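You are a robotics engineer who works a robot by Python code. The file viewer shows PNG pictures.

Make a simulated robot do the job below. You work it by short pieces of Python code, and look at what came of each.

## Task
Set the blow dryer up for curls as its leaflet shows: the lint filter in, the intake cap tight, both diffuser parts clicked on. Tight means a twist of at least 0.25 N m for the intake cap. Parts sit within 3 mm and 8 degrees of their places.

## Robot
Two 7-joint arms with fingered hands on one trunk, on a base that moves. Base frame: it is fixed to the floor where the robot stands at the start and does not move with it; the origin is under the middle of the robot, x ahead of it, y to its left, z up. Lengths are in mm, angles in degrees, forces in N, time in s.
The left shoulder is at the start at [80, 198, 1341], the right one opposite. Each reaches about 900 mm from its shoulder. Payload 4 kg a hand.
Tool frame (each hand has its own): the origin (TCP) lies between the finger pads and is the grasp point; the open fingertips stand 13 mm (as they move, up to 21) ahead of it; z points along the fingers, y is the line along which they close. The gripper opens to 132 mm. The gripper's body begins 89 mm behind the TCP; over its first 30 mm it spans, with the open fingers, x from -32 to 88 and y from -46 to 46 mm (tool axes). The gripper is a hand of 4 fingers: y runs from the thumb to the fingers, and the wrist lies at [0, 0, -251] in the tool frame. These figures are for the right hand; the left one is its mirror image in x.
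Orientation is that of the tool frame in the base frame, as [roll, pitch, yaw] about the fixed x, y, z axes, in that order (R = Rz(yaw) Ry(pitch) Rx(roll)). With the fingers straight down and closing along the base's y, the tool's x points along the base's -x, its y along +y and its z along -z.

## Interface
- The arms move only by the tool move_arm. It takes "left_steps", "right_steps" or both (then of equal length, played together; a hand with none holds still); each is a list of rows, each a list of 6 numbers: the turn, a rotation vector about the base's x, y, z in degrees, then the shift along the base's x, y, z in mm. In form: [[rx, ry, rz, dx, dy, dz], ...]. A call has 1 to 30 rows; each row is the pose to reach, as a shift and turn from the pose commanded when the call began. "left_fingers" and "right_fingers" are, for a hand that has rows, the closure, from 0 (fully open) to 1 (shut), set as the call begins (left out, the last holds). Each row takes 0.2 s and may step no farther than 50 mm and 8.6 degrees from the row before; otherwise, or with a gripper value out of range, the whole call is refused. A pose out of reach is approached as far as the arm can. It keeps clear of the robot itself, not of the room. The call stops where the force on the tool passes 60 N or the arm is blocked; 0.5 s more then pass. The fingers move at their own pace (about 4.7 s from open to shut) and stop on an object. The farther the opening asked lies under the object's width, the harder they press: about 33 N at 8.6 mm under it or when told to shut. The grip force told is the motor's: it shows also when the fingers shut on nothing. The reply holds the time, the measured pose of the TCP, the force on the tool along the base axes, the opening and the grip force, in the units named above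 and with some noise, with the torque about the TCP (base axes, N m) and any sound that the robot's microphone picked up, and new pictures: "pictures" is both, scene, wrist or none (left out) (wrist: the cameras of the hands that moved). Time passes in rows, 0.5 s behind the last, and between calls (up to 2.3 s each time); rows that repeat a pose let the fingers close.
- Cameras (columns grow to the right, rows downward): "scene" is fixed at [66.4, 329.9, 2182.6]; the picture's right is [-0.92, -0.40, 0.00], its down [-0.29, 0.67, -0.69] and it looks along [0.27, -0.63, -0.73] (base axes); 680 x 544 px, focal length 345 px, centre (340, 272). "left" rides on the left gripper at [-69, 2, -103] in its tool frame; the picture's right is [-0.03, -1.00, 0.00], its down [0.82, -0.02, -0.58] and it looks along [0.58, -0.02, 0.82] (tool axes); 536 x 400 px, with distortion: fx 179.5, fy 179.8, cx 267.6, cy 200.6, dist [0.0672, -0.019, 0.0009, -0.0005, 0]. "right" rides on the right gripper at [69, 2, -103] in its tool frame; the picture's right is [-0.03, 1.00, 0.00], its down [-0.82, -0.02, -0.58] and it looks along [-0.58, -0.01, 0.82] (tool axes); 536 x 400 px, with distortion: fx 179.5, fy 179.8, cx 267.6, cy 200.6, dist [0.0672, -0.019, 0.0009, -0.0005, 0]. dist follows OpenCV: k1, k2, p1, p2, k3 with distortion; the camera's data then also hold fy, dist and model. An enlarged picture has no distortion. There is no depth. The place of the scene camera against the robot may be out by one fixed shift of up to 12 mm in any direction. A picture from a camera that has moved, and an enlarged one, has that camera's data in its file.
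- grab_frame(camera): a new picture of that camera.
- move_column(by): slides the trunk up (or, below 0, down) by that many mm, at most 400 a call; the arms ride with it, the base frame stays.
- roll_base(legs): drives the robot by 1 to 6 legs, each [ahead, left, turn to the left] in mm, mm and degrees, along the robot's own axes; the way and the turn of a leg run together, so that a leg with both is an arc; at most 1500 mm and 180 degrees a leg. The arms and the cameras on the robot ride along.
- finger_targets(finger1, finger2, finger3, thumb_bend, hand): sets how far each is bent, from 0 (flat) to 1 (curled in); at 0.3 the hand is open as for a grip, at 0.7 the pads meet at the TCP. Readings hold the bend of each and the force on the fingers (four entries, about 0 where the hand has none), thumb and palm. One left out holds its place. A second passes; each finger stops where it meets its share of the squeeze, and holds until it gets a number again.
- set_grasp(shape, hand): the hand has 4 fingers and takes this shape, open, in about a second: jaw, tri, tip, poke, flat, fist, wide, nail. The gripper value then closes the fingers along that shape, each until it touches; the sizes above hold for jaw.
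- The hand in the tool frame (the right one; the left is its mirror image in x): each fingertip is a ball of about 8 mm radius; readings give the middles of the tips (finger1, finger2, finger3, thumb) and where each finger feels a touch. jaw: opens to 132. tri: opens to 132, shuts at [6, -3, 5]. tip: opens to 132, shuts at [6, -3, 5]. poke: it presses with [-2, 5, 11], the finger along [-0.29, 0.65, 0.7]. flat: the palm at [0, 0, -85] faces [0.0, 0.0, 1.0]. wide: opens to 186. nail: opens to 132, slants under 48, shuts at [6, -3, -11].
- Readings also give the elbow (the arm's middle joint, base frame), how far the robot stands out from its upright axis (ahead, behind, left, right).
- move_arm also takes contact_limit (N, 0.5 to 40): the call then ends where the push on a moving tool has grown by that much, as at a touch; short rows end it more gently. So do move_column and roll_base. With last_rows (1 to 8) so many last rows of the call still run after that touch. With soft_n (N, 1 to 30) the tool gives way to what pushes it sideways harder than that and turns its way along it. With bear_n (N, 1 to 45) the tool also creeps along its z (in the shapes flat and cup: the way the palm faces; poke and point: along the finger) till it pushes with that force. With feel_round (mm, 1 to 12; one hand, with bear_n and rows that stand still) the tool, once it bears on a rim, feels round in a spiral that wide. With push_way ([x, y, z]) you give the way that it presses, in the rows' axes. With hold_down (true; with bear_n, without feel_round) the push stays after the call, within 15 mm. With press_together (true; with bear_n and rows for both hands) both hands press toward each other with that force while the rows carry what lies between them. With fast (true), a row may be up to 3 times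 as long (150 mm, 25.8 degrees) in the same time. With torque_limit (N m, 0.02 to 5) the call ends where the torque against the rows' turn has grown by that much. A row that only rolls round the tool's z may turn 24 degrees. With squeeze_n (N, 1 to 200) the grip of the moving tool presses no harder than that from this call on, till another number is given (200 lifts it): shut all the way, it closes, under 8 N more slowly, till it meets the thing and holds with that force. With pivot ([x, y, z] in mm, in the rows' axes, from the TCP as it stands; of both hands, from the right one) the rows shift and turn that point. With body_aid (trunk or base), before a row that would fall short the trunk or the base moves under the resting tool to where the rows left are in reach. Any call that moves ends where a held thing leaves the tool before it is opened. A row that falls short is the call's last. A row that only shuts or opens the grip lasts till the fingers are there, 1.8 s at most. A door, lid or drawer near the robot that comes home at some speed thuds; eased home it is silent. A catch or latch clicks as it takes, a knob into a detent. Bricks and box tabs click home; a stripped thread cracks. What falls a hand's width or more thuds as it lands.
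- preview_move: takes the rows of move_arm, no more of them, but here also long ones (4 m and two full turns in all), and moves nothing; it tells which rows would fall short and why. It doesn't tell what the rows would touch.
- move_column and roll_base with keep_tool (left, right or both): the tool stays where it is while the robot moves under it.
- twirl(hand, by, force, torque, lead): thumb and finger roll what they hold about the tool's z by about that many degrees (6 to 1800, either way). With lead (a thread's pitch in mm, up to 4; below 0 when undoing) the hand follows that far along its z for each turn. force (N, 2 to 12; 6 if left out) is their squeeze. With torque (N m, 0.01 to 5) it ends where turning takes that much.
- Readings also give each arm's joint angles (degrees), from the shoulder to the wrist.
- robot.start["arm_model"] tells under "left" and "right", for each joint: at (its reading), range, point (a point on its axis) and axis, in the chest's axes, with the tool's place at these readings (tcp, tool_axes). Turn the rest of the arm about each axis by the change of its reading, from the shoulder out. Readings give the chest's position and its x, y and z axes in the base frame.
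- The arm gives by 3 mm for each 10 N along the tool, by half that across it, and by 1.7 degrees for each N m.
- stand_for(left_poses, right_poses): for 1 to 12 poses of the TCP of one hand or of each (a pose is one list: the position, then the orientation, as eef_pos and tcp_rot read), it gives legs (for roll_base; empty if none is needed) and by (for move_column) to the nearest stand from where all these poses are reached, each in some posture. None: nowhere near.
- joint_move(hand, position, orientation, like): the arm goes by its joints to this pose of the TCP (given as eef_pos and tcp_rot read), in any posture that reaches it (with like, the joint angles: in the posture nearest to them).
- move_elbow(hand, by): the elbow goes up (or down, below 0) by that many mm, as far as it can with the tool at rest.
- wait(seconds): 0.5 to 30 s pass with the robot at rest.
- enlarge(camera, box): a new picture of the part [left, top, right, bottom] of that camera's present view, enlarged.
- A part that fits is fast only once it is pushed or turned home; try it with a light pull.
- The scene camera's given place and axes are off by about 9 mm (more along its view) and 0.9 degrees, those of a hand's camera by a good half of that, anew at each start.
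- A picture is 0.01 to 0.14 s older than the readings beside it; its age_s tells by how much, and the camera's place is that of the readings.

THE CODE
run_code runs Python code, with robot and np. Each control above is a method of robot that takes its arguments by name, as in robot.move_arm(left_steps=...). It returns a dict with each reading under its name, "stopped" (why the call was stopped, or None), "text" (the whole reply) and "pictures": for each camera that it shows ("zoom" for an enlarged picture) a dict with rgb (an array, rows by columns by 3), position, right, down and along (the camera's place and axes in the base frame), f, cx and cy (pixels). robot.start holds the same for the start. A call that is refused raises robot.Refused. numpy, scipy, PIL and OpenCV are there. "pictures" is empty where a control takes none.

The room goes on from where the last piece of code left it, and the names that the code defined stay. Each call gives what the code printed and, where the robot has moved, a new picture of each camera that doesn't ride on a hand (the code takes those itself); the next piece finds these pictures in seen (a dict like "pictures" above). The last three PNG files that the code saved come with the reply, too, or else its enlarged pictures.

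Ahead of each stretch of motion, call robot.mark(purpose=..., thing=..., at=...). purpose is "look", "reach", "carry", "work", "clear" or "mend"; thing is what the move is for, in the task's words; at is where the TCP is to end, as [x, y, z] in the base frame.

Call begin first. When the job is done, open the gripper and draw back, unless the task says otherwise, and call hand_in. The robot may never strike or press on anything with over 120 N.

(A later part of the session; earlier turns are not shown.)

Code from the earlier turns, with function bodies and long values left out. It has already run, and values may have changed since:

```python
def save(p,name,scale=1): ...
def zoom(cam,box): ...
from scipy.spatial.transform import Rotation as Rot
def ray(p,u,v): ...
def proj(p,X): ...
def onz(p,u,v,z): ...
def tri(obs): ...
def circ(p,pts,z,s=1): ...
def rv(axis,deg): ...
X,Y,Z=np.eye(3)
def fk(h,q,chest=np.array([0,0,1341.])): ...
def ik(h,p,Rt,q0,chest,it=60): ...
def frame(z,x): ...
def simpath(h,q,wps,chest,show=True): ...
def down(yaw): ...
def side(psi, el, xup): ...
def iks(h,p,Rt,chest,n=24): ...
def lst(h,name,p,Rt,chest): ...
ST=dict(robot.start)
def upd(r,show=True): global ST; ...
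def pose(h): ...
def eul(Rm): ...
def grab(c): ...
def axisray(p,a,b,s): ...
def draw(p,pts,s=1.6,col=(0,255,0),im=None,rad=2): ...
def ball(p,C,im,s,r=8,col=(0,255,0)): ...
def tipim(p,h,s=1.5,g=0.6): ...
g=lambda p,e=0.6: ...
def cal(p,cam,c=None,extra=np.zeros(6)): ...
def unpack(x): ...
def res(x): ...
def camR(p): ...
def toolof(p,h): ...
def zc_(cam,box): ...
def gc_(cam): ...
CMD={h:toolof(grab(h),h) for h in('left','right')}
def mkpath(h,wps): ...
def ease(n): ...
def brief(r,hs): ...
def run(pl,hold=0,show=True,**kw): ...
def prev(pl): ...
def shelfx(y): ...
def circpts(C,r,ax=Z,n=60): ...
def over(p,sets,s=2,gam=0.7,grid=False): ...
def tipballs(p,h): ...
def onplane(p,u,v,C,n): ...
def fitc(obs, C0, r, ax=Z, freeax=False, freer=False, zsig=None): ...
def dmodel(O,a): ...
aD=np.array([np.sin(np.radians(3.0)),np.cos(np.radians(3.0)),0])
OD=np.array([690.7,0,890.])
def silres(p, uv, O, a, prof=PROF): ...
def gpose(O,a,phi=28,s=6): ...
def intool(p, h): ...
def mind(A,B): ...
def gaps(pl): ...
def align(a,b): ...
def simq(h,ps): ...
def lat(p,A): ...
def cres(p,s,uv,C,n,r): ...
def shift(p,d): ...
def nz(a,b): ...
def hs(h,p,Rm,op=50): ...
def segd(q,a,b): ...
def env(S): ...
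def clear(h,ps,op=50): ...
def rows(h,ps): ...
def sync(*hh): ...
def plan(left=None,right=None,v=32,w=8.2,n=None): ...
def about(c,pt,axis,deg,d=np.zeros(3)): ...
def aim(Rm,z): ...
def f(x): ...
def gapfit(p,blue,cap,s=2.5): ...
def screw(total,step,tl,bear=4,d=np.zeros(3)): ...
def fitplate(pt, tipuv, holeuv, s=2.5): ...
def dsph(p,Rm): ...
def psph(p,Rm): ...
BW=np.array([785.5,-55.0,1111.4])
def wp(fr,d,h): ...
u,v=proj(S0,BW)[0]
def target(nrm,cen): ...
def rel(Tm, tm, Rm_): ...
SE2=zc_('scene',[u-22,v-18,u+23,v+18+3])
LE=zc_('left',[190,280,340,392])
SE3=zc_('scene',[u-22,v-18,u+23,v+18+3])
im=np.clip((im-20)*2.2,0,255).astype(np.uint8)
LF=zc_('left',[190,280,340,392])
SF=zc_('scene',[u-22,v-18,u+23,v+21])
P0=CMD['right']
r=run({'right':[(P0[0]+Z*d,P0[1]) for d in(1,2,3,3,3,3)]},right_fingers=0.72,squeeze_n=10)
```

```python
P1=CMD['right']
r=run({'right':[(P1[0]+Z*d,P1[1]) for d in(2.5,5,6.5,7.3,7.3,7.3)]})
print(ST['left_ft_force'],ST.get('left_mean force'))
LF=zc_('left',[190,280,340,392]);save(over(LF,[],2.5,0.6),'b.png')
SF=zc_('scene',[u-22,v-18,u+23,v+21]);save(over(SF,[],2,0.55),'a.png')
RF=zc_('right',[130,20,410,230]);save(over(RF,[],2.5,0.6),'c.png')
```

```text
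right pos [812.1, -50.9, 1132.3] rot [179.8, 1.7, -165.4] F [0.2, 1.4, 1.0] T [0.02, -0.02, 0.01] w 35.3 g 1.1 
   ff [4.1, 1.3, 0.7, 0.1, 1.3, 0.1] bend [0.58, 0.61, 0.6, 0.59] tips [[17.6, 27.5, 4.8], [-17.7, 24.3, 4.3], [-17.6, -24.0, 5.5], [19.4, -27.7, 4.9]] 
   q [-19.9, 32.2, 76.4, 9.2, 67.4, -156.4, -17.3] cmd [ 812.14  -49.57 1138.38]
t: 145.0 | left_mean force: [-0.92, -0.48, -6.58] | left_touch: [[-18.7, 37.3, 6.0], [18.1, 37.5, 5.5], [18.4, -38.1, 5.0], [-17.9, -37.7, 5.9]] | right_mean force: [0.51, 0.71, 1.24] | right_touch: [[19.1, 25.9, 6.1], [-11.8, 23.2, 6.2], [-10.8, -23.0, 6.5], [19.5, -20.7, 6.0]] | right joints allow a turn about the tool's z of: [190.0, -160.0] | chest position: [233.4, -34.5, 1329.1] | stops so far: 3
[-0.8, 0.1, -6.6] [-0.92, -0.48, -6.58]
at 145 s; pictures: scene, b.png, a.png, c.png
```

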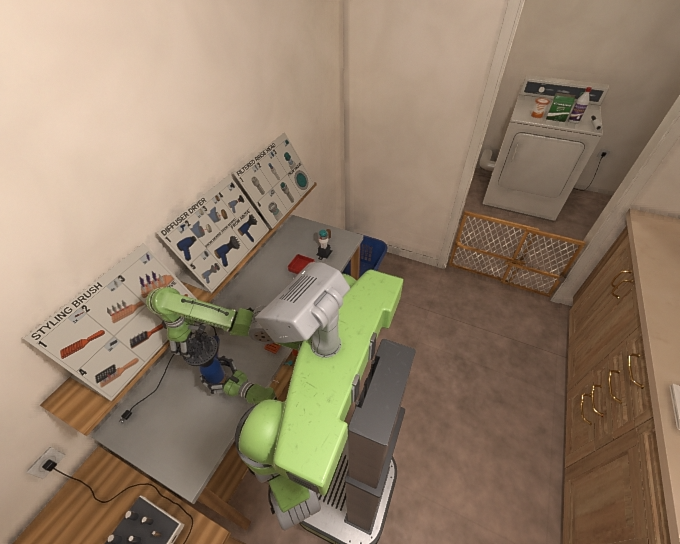

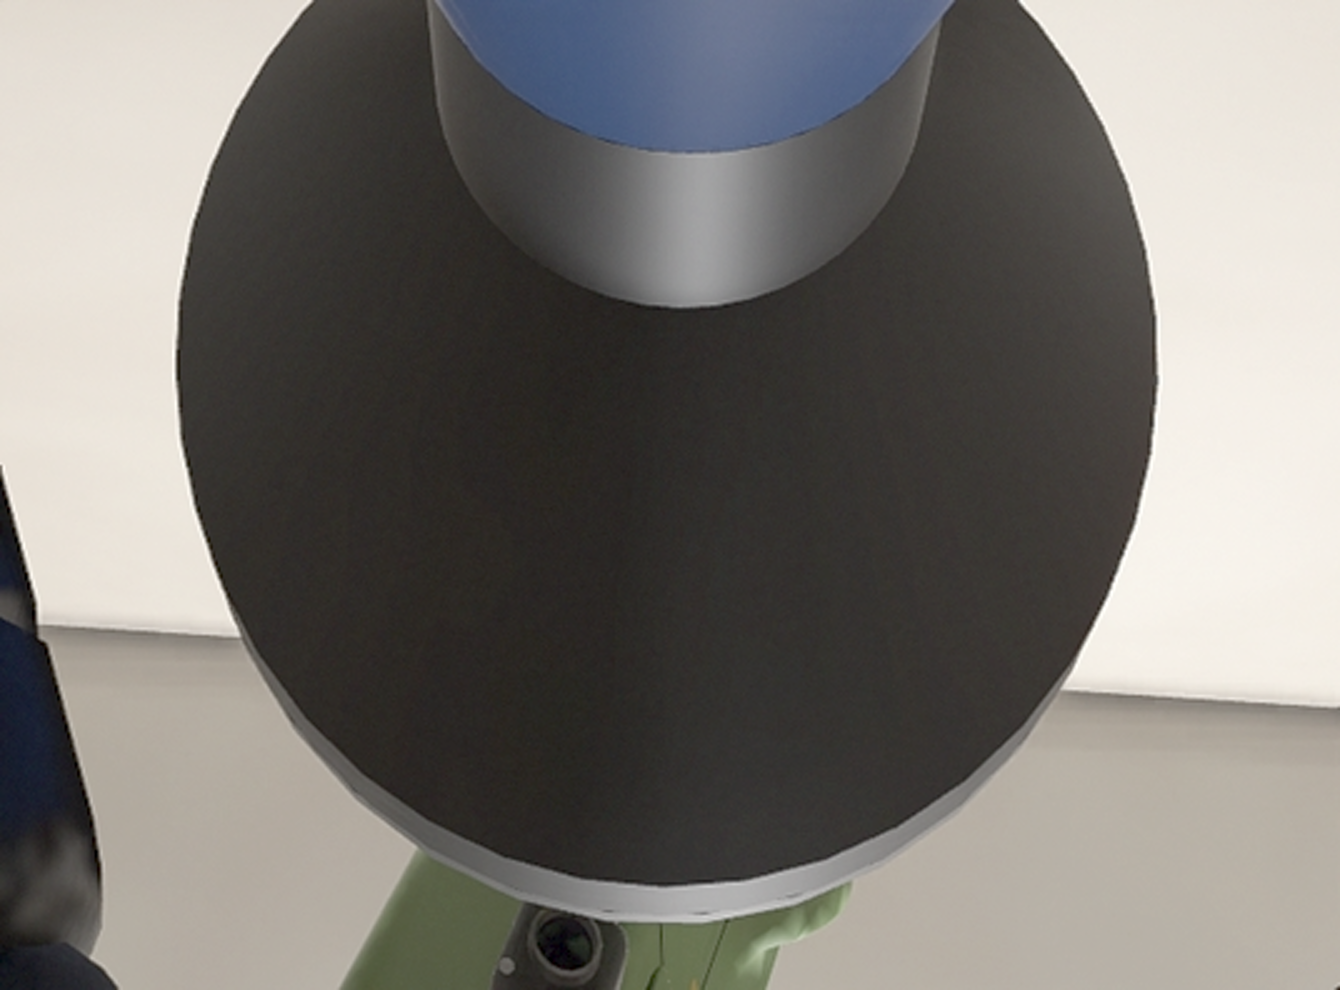

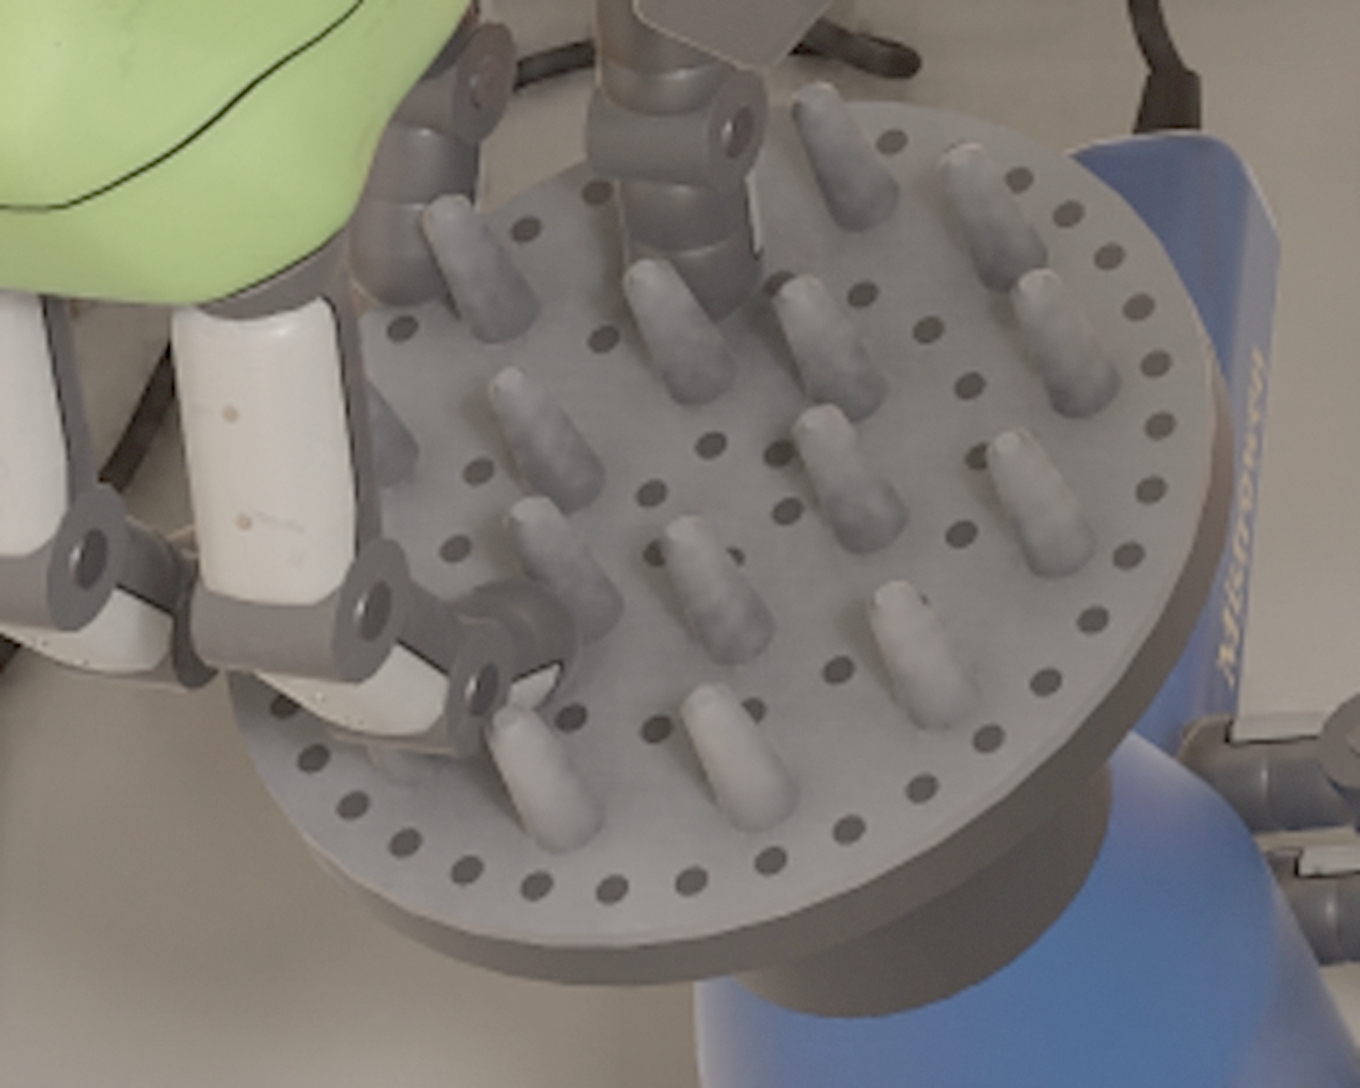

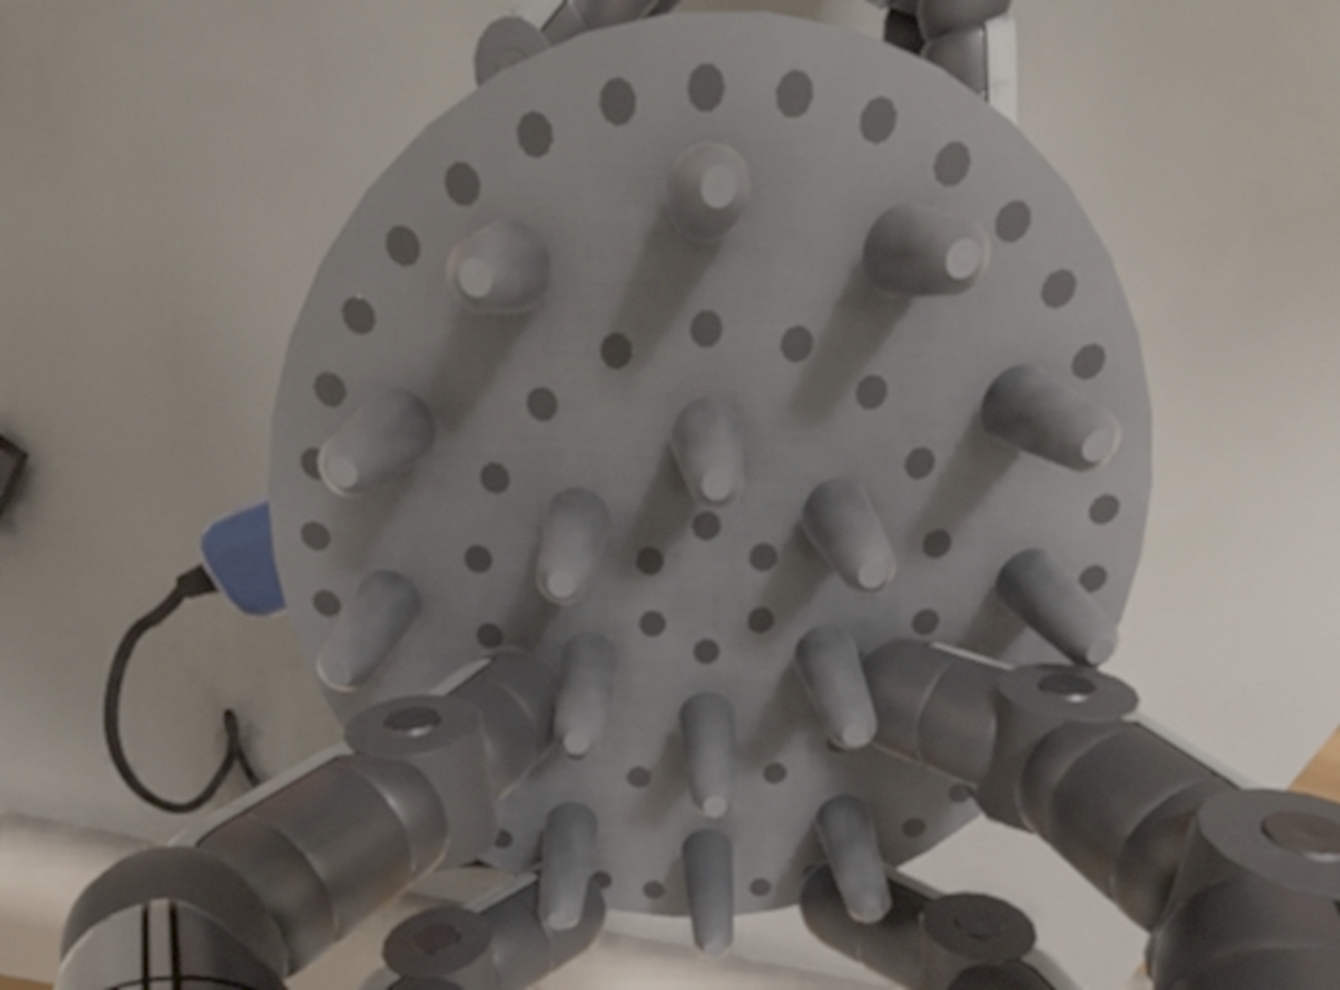

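```python
P1=CMD['right']
r=run({'right':[(P1[0]+Z*d,P1[1]) for d in(0.5,2,3.5,4.5,4.5,4.5)]},right_fingers=0.76)
print(ST['left_ft_force'],ST.get('left_mean force'))
LF=zc_('left',[190,280,340,392]);save(over(LF,[],2.5,0.6),'b.png')
SF=zc_('scene',[u-22,v-18,u+23,v+21]);save(over(SF,[],2,0.55),'a.png')
```

```text
right pos [811.9, -51.2, 1134.0] rot [179.9, 1.8, -165.3] F [-0.6, 1.1, -4.2] T [0.01, -0.11, 0.04] w 32.3 g 7.1 
   ff [7.6, 0.4, 0.6, 0.0, 6.7, 0.0] bend [0.58, 0.65, 0.64, 0.59] tips [[17.9, 26.6, 5.0], [-17.8, 18.4, 3.5], [-18.2, -18.2, 3.9], [18.8, -25.1, 5.1]] 
   q [-20.0, 32.5, 76.6, 8.9, 67.3, -156.5, -17.2] cmd [ 812.14  -49.57 1142.88]
t: 146.7 | left_mean force: [-0.82, -0.39, -1.03] | left_touch: [[-18.1, 36.9, 5.7], [18.4, 38.1, 5.7], [17.7, -38.0, 5.6], [-18.4, -38.9, 5.9]] | right_mean force: [0.25, 0.41, -4.11] | right_touch: [[19.1, 23.3, 4.3], [-11.3, 21.6, 0.0], [-11.3, -20.8, 2.9], [18.6, -19.5, 4.0]] | right joints allow a turn about the tool's z of: [190.0, -160.0] | chest position: [233.4, -34.5, 1329.1] | stops so far: 3
[-1.2, -0.2, -0.9] [-0.82, -0.39, -1.03]
at 147 s; pictures: scene, b.png, a.png
```

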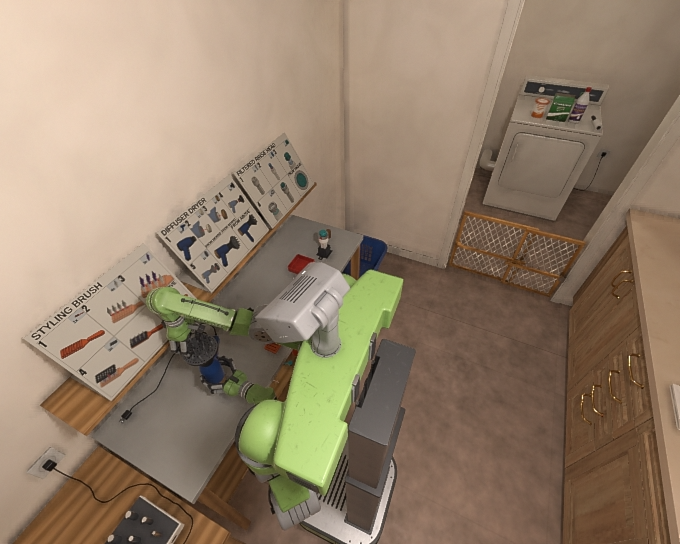

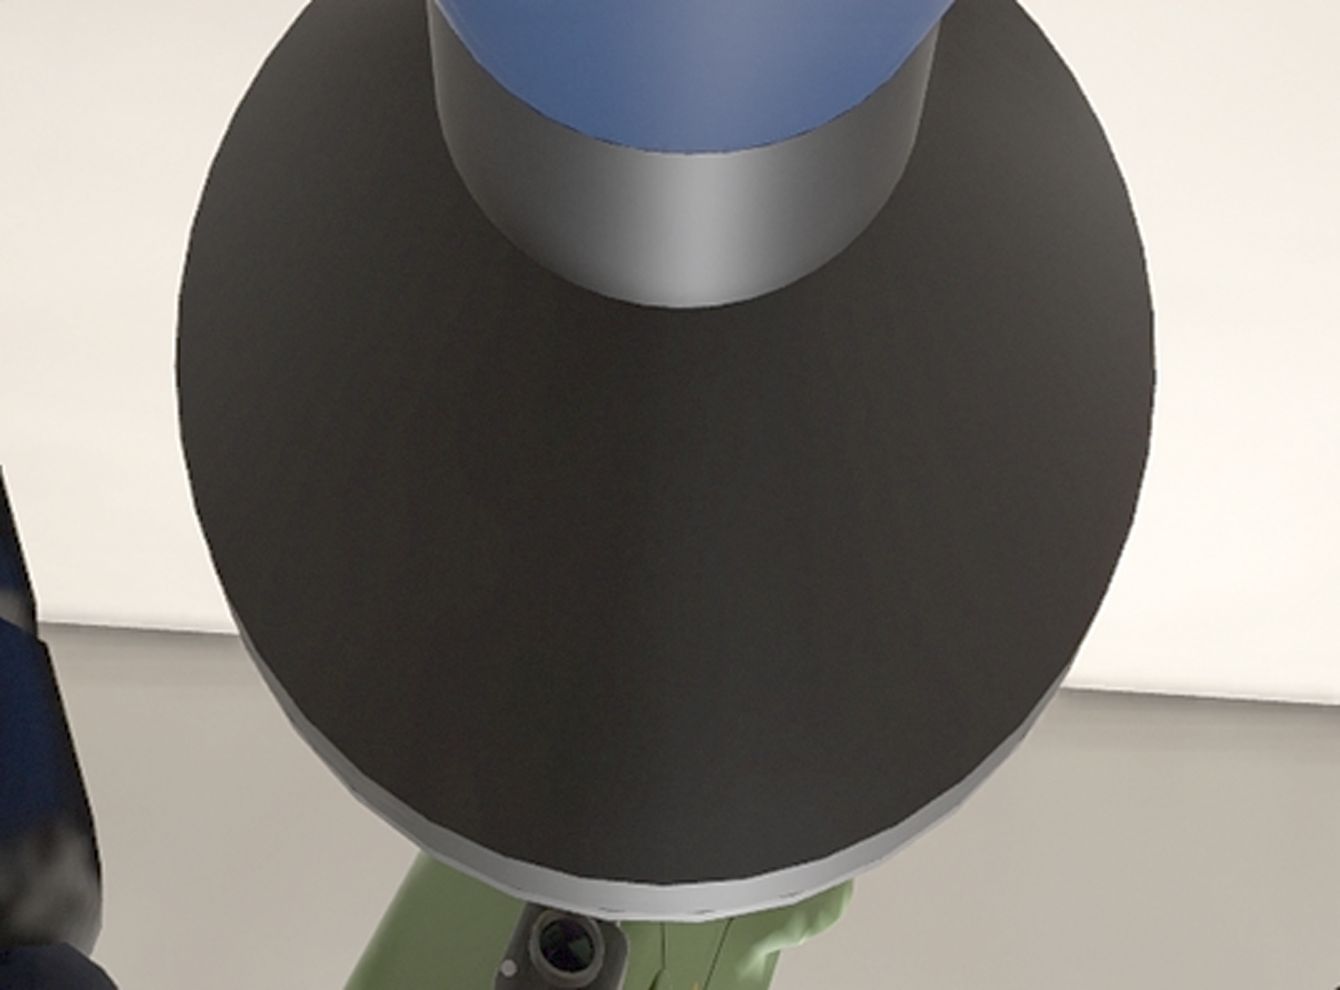

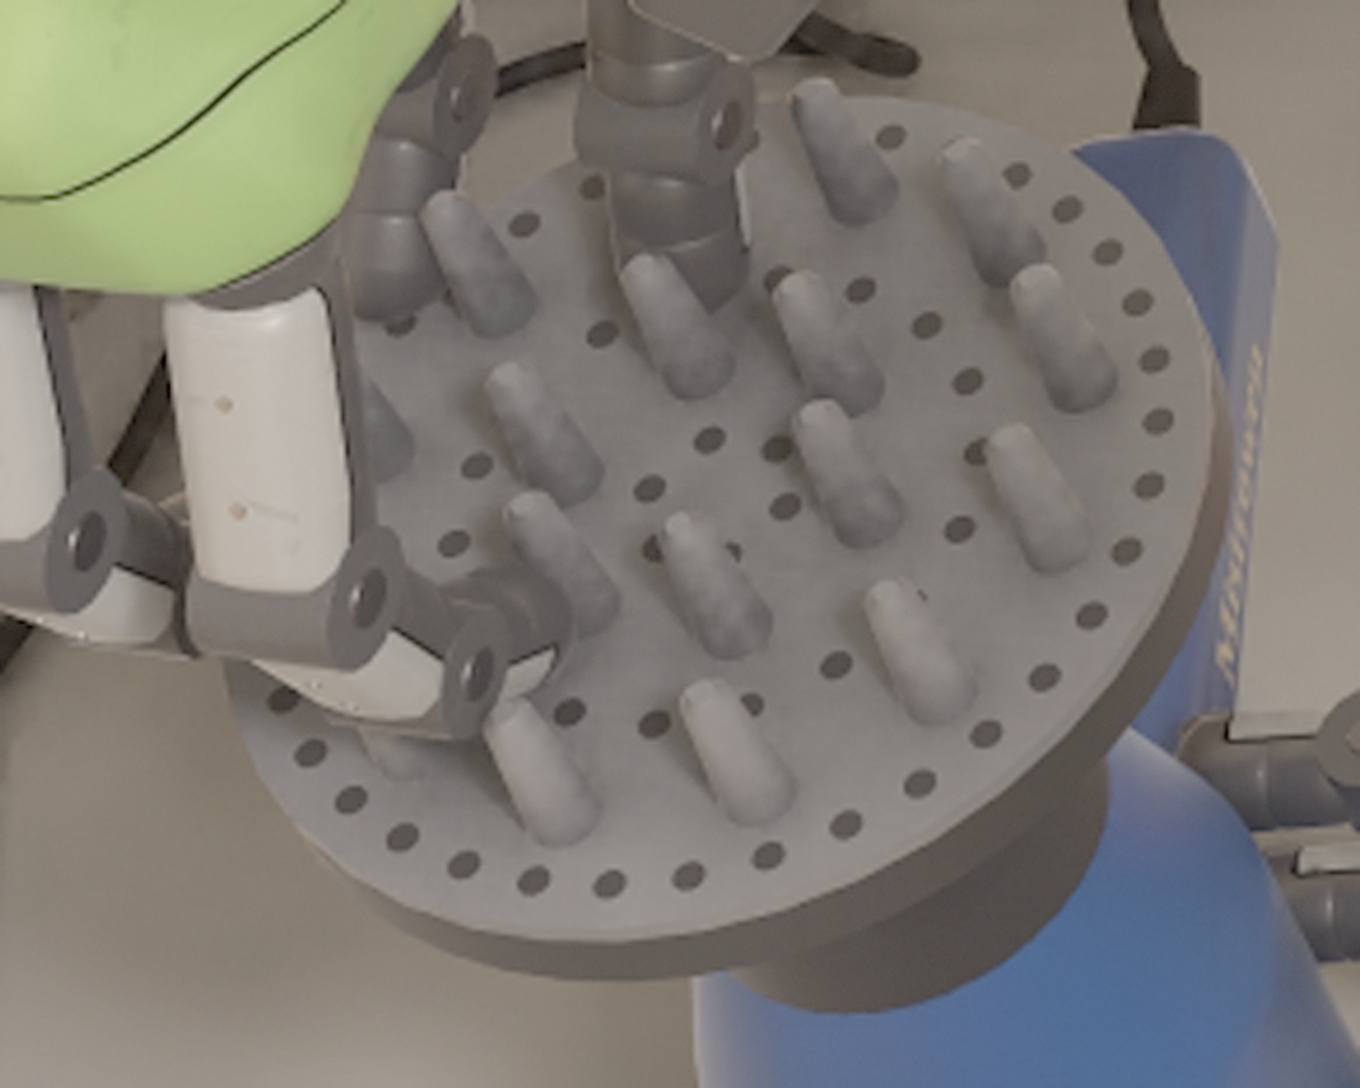

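```python
sync('right');CMD['right']=(CMD['right'][0]+Z*1.2,CMD['right'][1]);c=CMD['right'];print(c[0])
tipax=c[0]+c[1]@[18,0,5]
yv=c[1][:,1]
A=about(c,tipax,yv,-12,Z*36)
print('z',A[1][:,2],A[0])
B=(np.array([740.,-170,1185]),side(14,-58,-1));C_=(np.array([660.,-290,1130]),side(10,-48,-1))
print(side(14,-88.3,-1).round(2),c[1].round(2))
plR=plan(right=[about(c,tipax,yv,-5,Z*16),A,B,C_],v=30,w=6)
print(np.array([p for p,_ in plR['right']]).round());print(simq('right',plR['right']));print(clear('right',plR['right'],36));prev(plR)
aN=np.array([0,np.cos(np.radians(5.5)),np.sin(np.radians(5.5))])
def lay(O,a,phi):
    h=np.cross(a,Z);h/=np.linalg.norm(h);up=np.cross(h,a)
    G=frame(-up*np.cos(np.radians(phi))+h*np.sin(np.radians(phi)),a)
    return O-G@[0,0,5.5],G
LAY=lay(np.array([692,6,898.]),aN,26.2);print(LAY,OD,aD)
plL=plan(left=[(LAY[0]+Z*60,LAY[1]),(LAY[0]+Z*12,LAY[1])])
print(simq('left',plL['left']));print(clear('left',plL['left'],43));print([env(dsph(*a))[:2] for a in plL['left']])
S1=zc_('scene',[80,290,280,450]);save(over(S1,[dsph(*LAY)[0]],2,0.7),'a.png')
```

```text
[ 811.92  -50.87 1135.52]
z [ 0.23  0.06 -0.97] [ 810.41  -51.26 1175.11]
[[-0.97 -0.24  0.03]
 [-0.24  0.97  0.01]
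 [-0.03 -0.   -1.  ]] [[-0.97 -0.25  0.03]
 [-0.25  0.97  0.01]
 [-0.03  0.   -1.  ]]
[[ 812.  -51. 1140.]
 [ 811.  -51. 1150.]
 [ 811.  -51. 1165.]
 [ 809.  -53. 1177.]
 [ 798.  -72. 1180.]
 [ 784.  -96. 1183.]
 [ 770. -120. 1184.]
 [ 755. -145. 1185.]
 [ 740. -169. 1185.]
 [ 725. -193. 1183.]
 [ 710. -216. 1176.]
 [ 696. -239. 1165.]
 [ 681. -260. 1152.]
 [ 671. -275. 1141.]
 [ 664. -285. 1134.]
 [ 660. -290. 1130.]]
[[ -20.   31.   78.   10.   67. -156.  -17.    0.  269.]
 [ -20.   28.   81.   13.   66. -156.  -18.    0.  263.]
 [ -20.   25.   84.   17.   65. -155.  -18.    0.  255.]
 [ -21.   18.   87.   25.   63. -153.  -21.    0.  241.]
 [ -19.    7.   93.   35.   61. -151.  -23.    0.  219.]
 [ -16.   -2.   95.   46.   64. -153.  -24.    0.  200.]
 [ -13.   -9.   95.   57.   68. -156.  -24.    0.  185.]
 [ -10.  -16.   95.   66.   71. -157.  -24.    0.  170.]
 [  -6.  -22.   95.   75.   74. -158.  -26.    0.  156.]
 [  -1.  -27.   93.   84.   75. -157.  -29.    0.  142.]
 [   4.  -31.   89.   93.   77. -155.  -33.    0.  129.]
 [  10.  -34.   84.  102.   78. -152.  -38.    0.  118.]
 [  16.  -36.   78.  109.   80. -149.  -43.    0.  109.]
 [  21.  -37.   74.  114.   81. -147.  -47.    0.  104.]
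 [  24.  -37.   71.  117.   82. -146.  -49.    0.  102.]
 [  26.  -38.   69.  118.   83. -145.  -51.    0.  101.]]
[(48, 276, 198), (52, 285, 206), (60, 298, 219), (67, 309, 230), (79, 311, 230), (92, 312, 231), (104, 313, 232), (117, 313, 233), (129, 313, 235), (141, 310, 235), (152, 302, 233), (162, 291, 231), (172, 278, 229), (181, 267, 229), (187, 260, 230), (190, 256, 230)]
every row is in reach
right fingertips at the last pose, as now bent (base frame): [[646.0, -265.0, 1115.0], [672.0, -270.0, 1141.0], [679.0, -305.0, 1140.0], [654.0, -316.0, 1114.0]]
(array([689.57,   5.53, 902.91]), array([[-0.  ,  0.9 ,  0.44],
       [ 1.  , -0.04,  0.09],
       [ 0.1 ,  0.44, -0.89]])) [690.7   0.  890. ] [0.05 1.   0.  ]
[[ -43.  -30.   45.   70.  -83.  -45.   21.    0.  194.]
 [ -44.  -31.   47.   70.  -78.  -49.   21.    0.  197.]
 [ -46.  -32.   49.   71.  -71.  -55.   21.    0.  200.]
 [ -48.  -33.   51.   72.  -62.  -62.   23.    0.  203.]
 [ -49.  -33.   53.   73.  -53.  -69.   26.    0.  205.]
 [ -50.  -33.   55.   74.  -45.  -75.   29.    0.  206.]
 [ -50.  -33.   57.   74.  -38.  -81.   32.    0.  206.]
 [ -50.  -33.   60.   75.  -31.  -87.   36.    0.  206.]
 [ -49.  -33.   62.   76.  -23.  -93.   40.    0.  204.]
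 [ -47.  -33.   64.   76.  -16.  -98.   44.    0.  202.]
 [ -45.  -34.   67.   77.   -9. -103.   49.    0.  199.]
 [ -43.  -34.   69.   77.   -1. -107.   54.    0.  196.]
 [ -40.  -35.   72.   77.    6. -111.   58.    0.  192.]
 [ -37.  -37.   74.   77.   14. -115.   63.    0.  187.]
 [ -34.  -38.   77.   76.   21. -117.   67.    0.  181.]
 [ -34.  -38.   74.   76.   18. -113.   66.    0.  181.]
 [ -34.  -37.   71.   76.   17. -110.   65.    0.  181.]
 [ -34.  -37.   70.   76.   16. -109.   64.    0.  181.]]
[(150, 25, 18), (150, 28, 22), (150, 34, 27), (150, 44, 35), (151, 55, 42), (152, 67, 49), (154, 69, 56), (154, 68, 63), (155, 68, 70), (156, 68, 77), (159, 69, 85), (162, 71, 93), (165, 73, 101), (169, 76, 110), (174, 77, 118), (184, 54, 113), (192, 39, 103), (196, 31, 98)]
[(46, 20), (46, 20), (46, 20), (48, 21), (52, 22), (55, 24), (62, 27), (73, 29), (82, 32), (94, 36), (110, 40), (121, 44), (130, 48), (141, 52), (154, 53), (177, 30), (192, 15), (199, 7)]
at 147 s; pictures: scene, a.png
```

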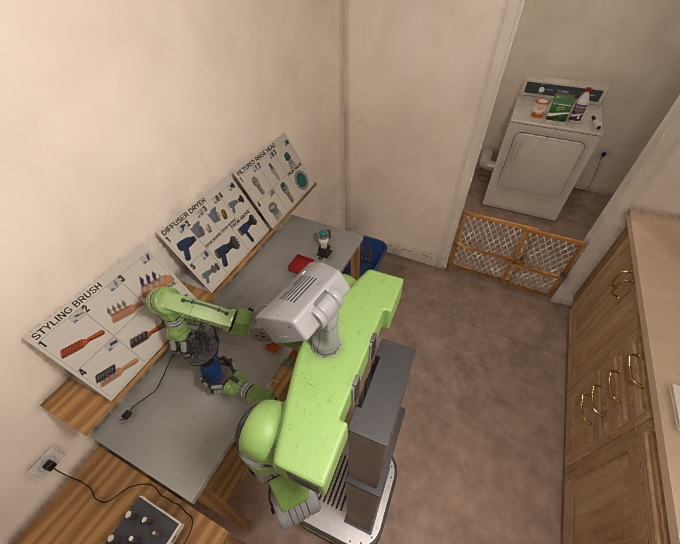

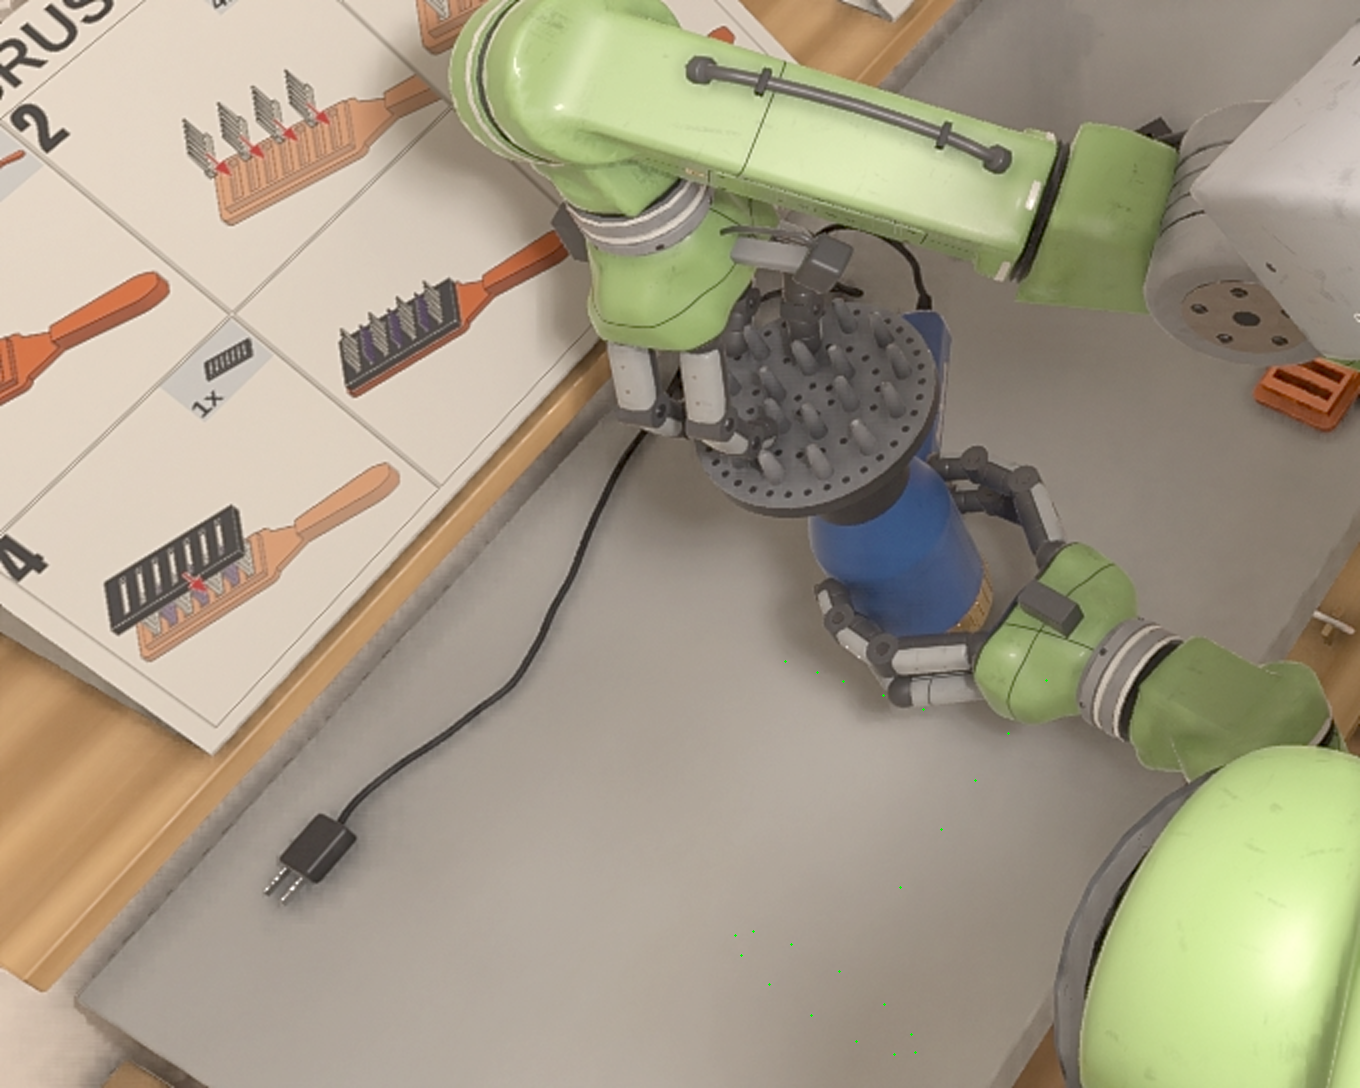

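```python
C_=(np.array([730.,-215,1170]),side(35,-56,-1))
plR=plan(right=[about(c,tipax,yv,-4,Z*16)+(1.5,),about(c,tipax,yv,-12,Z*40),C_],v=30,w=6)
plR['right']=[(c[0]-Z*1,c[1]),(c[0]-Z*0.5,c[1])]+plR['right']
q=simq('right',plR['right']);print(q[[0,4,8,-1]]);print(np.array([p for p,_ in plR['right']]).round()[:9])
assert q[:,-1].min()>115 and q[:,-2].max()<1
robot.mark(purpose='clear',thing='diffuser finger plate',at=C_[0].tolist())
r=run(plR,right_fingers=0.6)
print(ST['left_ft_force'])
SF=zc_('scene',[u-22,v-18,u+23,v+21]);save(over(SF,[],2,0.55),'a.png')
Rf=gc_('right');save(over(Rf,[],2.5,0.6),'b.png')
uu,vv=proj(Rf,BW-Z*30)[0];RG=zc_('right',[max(0,uu-90),vv-67,min(536,uu+90),vv+67]);save(over(RG,[],2.5,0.6),'c.png')
```

```text
[[ -20.   32.   77.    9.   67. -156.  -17.    0.  271.]
 [ -20.   26.   84.   15.   66. -156.  -18.    0.  258.]
 [ -13.   -7.   95.   52.   66. -149.  -35.    0.  189.]
 [  12.  -25.   95.   74.   95. -157.  -51.    0.  137.]]
[[ 812.  -51. 1135.]
 [ 812.  -51. 1135.]
 [ 812.  -51. 1141.]
 [ 812.  -51. 1152.]
 [ 811.  -51. 1167.]
 [ 810.  -52. 1179.]
 [ 804.  -63. 1179.]
 [ 793.  -84. 1178.]
 [ 782. -107. 1178.]]
right pos [729.5, -215.1, 1170.3] rot [179.6, 34.0, -145.4] F [0.1, 0.6, -0.4] T [-0.02, 0.01, -0.03] w 53.2 g 0.0 
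   ff [0.0, 0.0, 0.1, 0.1, 0.0, 0.0] bend [0.54, 0.54, 0.54, 0.54] tips [[18.2, 35.3, 4.8], [-18.5, 33.8, 5.0], [-18.2, -34.6, 4.8], [19.2, -34.4, 5.0]] 
   q [11.8, -23.5, 95.4, 72.5, 97.3, -159.3, -48.1] cmd [ 730. -215. 1170.]
t: 151.6 | left_touch: [[-18.4, 37.2, 5.8], [17.8, 38.4, 6.2], [18.3, -38.1, 5.5], [-19.3, -38.1, 6.2]] | right joints allow a turn about the tool's z of: [220.0, -120.0] | chest position: [231.6, -36.6, 1324.6] | stops so far: 3
[0.2, 0.7, -6.0]
at 152 s; pictures: scene, a.png, b.png, c.png
```

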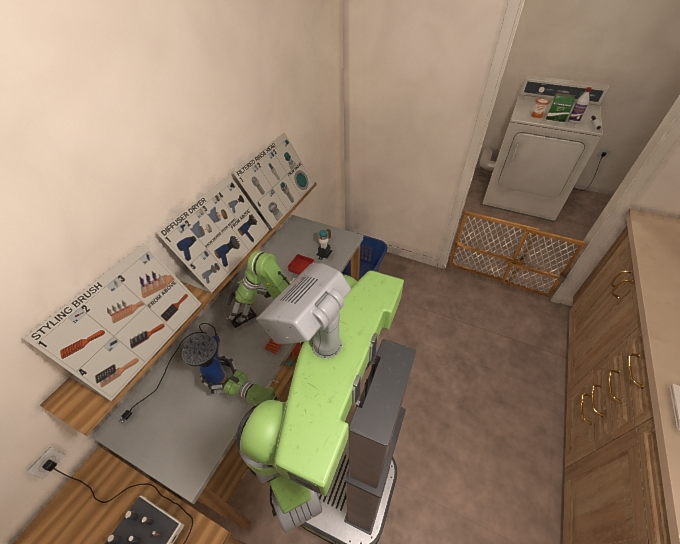

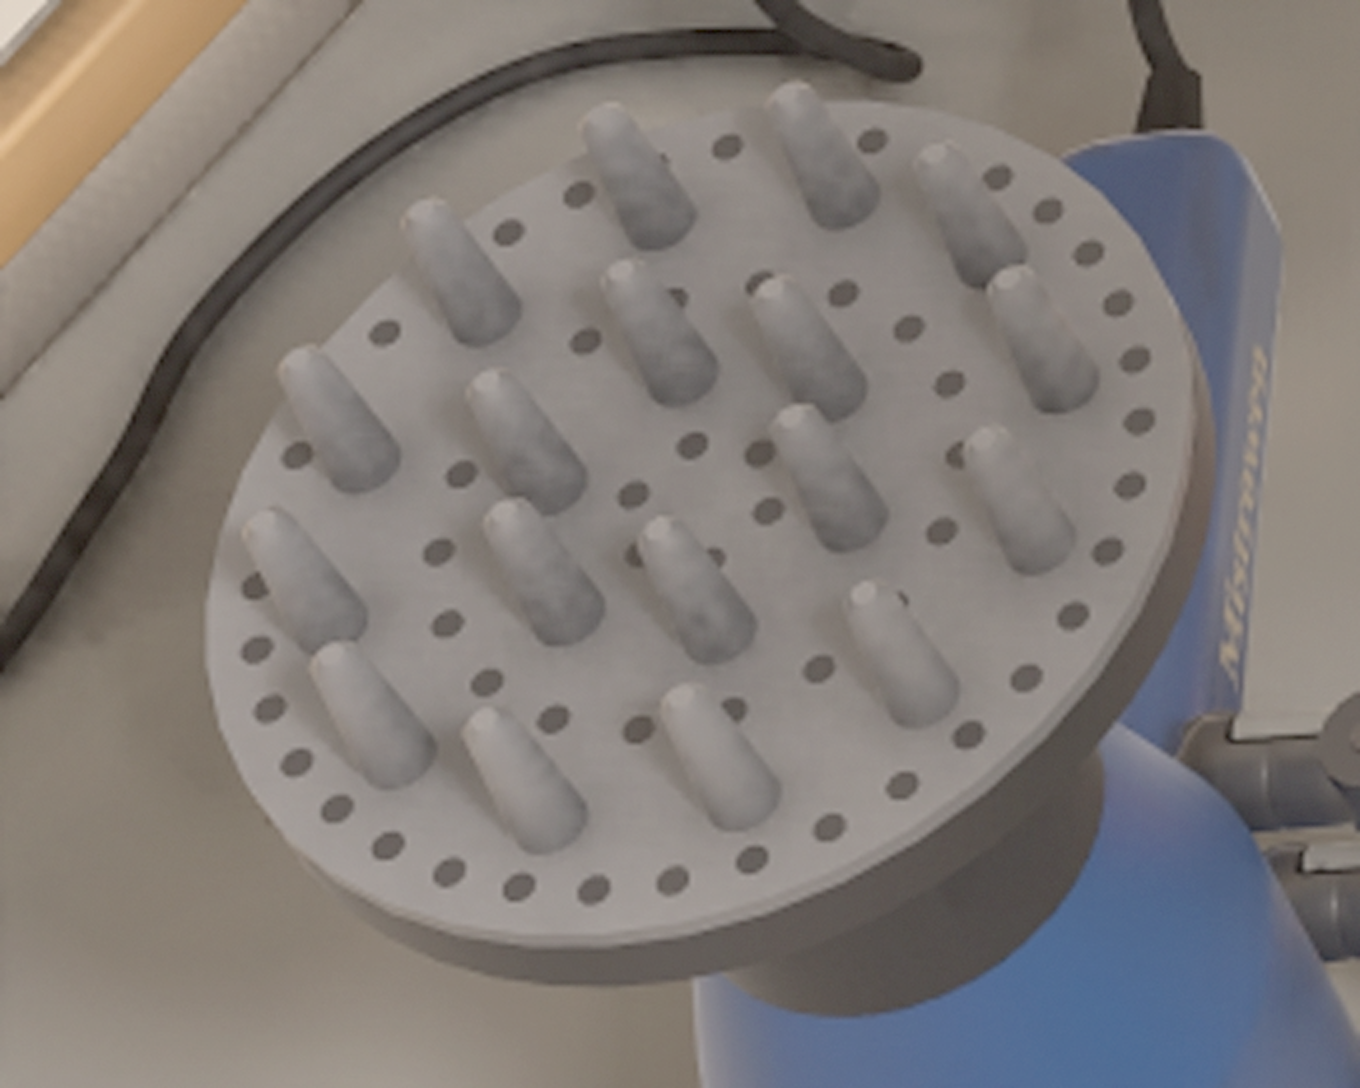

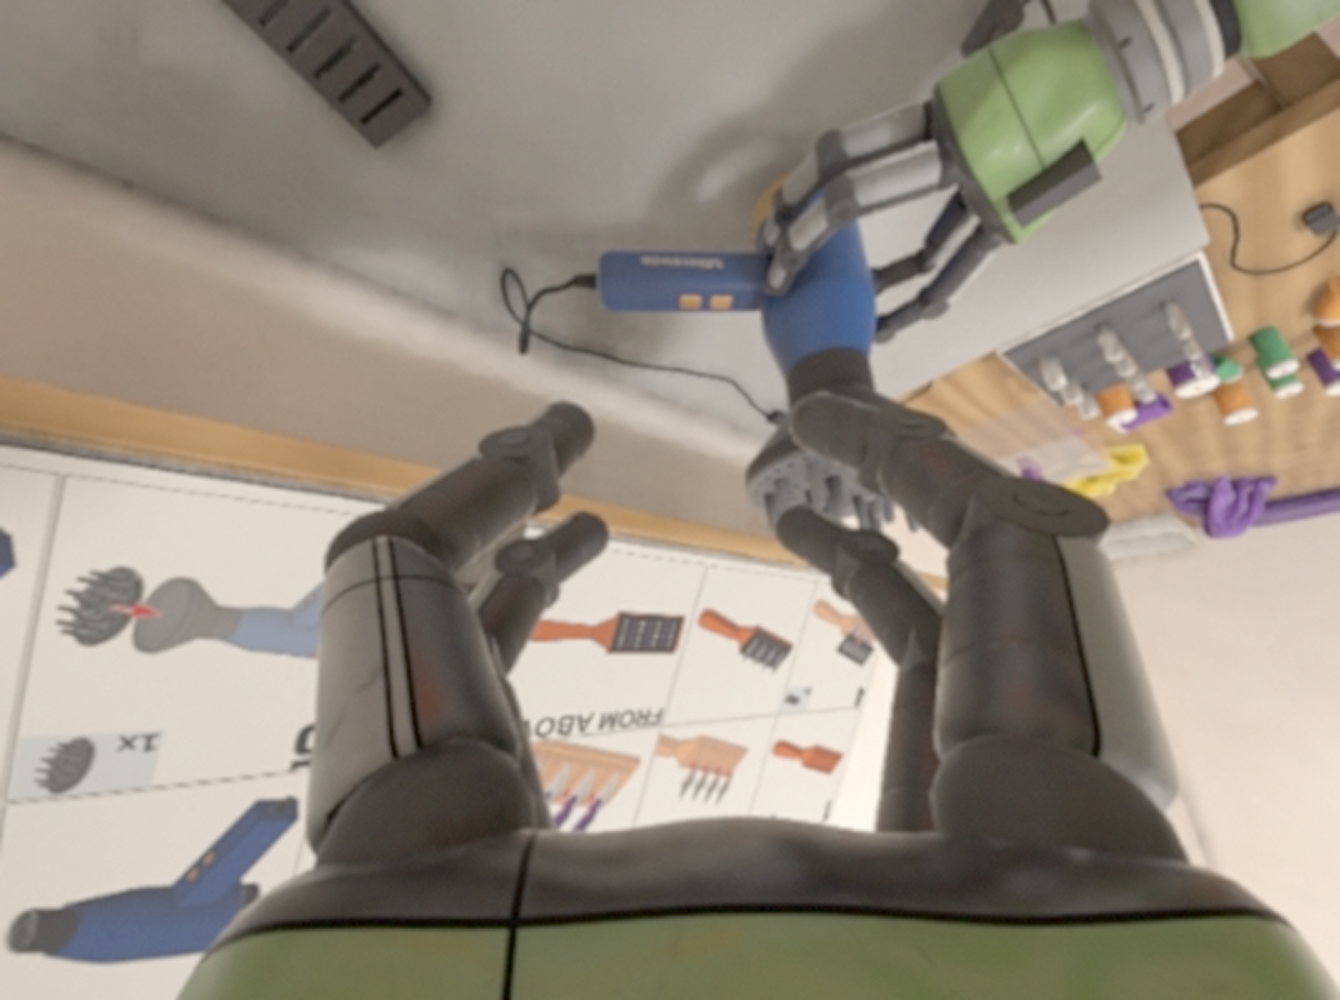

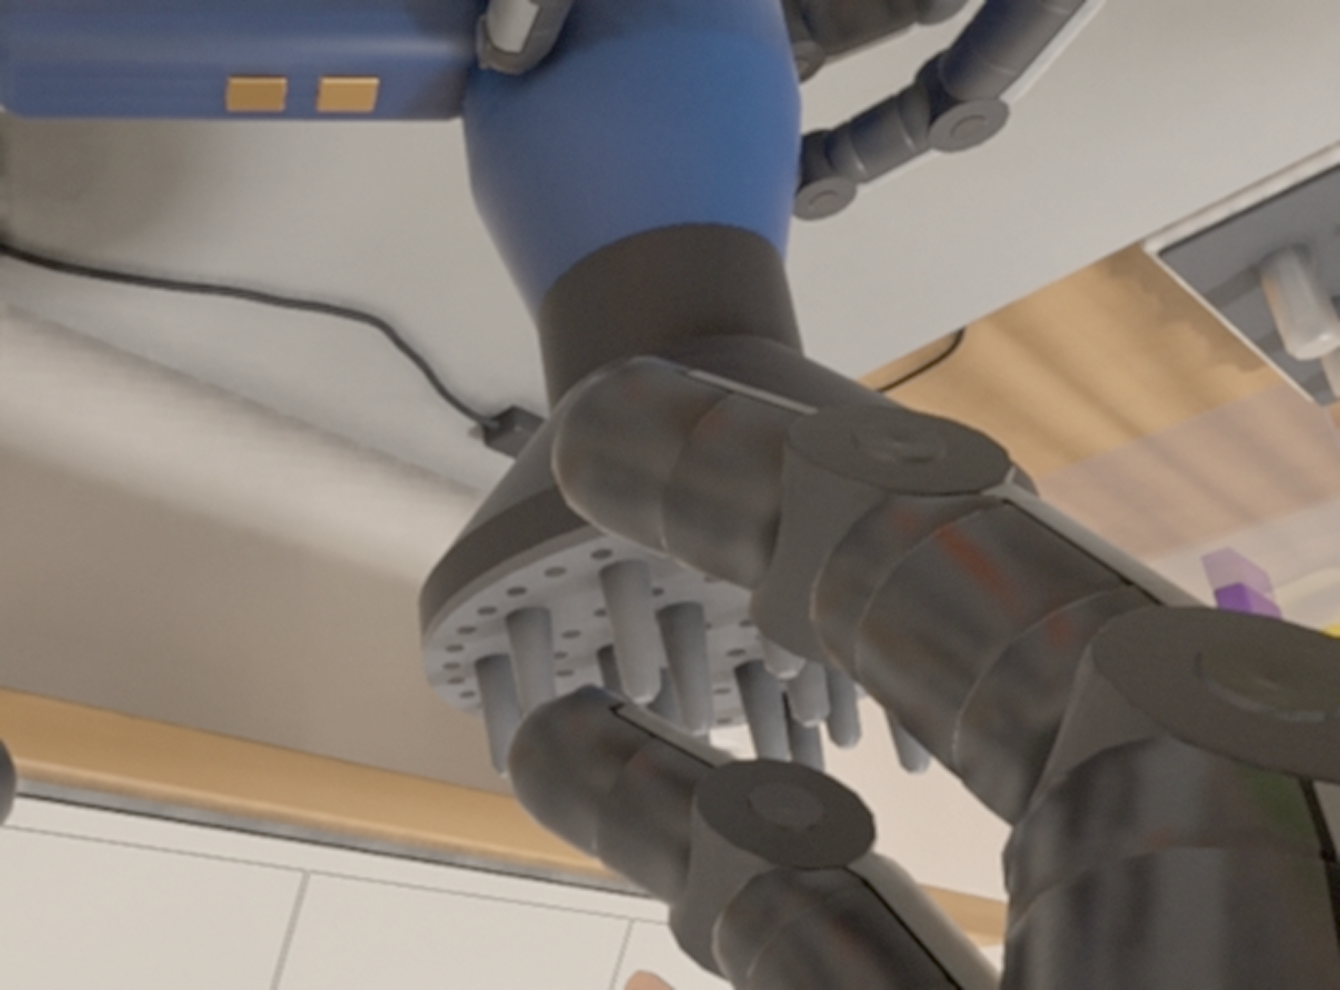

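```python
a0=np.array(aD,float);a0/=np.linalg.norm(a0)
aN=a0*np.cos(np.radians(5.5))+Z*np.sin(np.radians(5.5))
LAY=lay(np.array([692,4,898.]),aN,26.2)
plL=plan(left=[(LAY[0]+Z*70+X*6-Y*4,rv(Rot.from_matrix(CMD['left'][1]@LAY[1].T).as_rotvec(),8)@LAY[1]),(LAY[0]+Z*13,LAY[1],1.5)],v=30,w=7.5)
q=simq('left',plL['left']);print(q[[0,5,10,-1]]);print([a[1] for a in clear('left',plL['left'],43)]);print([env(dsph(*a))[:2] for a in plL['left']]);print(gaps(plL))
prev(plL)
assert q[:,-1].min()>115 and q[:,-2].max()<1 and min(g_[0] for g_ in gaps(plL))>40
robot.mark(purpose='carry',thing='blow dryer',at=LAY[0].tolist())
r=run(plL)
S1=zc_('scene',[150,350,270,446]);save(over(S1,[],2,0.7),'a.png')
Rf=gc_('right');save(over(Rf,[],2.5,0.6),'b.png')
L=gc_('left');save(over(L,[],2.5,0.6),'c.png')
```

```text
[[ -42.  -33.   49.   68.  -84.  -45.   21.    0.  194.]
 [ -50.  -36.   60.   71.  -48.  -73.   28.    0.  207.]
 [ -46.  -37.   71.   75.  -12. -100.   46.    0.  202.]
 [ -33.  -40.   76.   73.   16. -106.   60.    0.  180.]]
[25, 29, 36, 46, 57, 69, 76, 76, 76, 76, 77, 79, 81, 84, 74, 53, 39, 32]
[(46, 20), (46, 21), (47, 22), (49, 24), (52, 27), (55, 30), (60, 33), (69, 36), (79, 39), (88, 43), (99, 47), (106, 51), (115, 55), (126, 59), (149, 49), (173, 29), (190, 15), (198, 8)]
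[(171, 86, 20), (167, 90, 21), (162, 99, 22), (157, 113, 24), (153, 130, 27), (150, 148, 30), (143, 166, 33), (135, 185, 36), (125, 199, 39), (114, 195, 43), (106, 192, 47), (101, 189, 51), (100, 186, 55), (104, 184, 59), (111, 193, 49), (117, 211, 29), (121, 223, 15), (124, 229, 8)]
every row is in reach
left fingertips at the last pose, as now bent (base frame): [[727.0, -18.0, 927.0], [730.0, 18.0, 931.0], [654.0, 25.0, 892.0], [651.0, -11.0, 889.0]]
left pos [689.3, 1.4, 914.4] rot [153.6, -5.4, 86.9] F [0.2, 1.1, -4.8] T [-0.15, 0.07, -0.02] w 69.4 g 20.3 
   ff [15.8, 15.0, 16.7, 0.0, 16.5, 0.0] bend [0.49, 0.49, 0.49, 0.49] tips [[-18.2, 41.4, 4.3], [17.7, 41.6, 5.6], [18.1, -42.7, 4.9], [-18.5, -43.1, 4.7]] 
   q [-33.4, -40.5, 75.0, 73.4, 15.9, -105.3, 60.1] cmd [689.55   3.65 915.91]
t: 155.7 | left_touch: [[-18.1, 36.9, 6.2], [18.4, 37.4, 6.0], [17.4, -38.3, 6.1], [-19.0, -38.6, 5.7]] | left joints allow a turn about the tool's z of: [230.0, -110.0] | chest position: [231.6, -36.5, 1324.6] | stops so far: 3
at 156 s; pictures: scene, a.png, b.png, c.png
```

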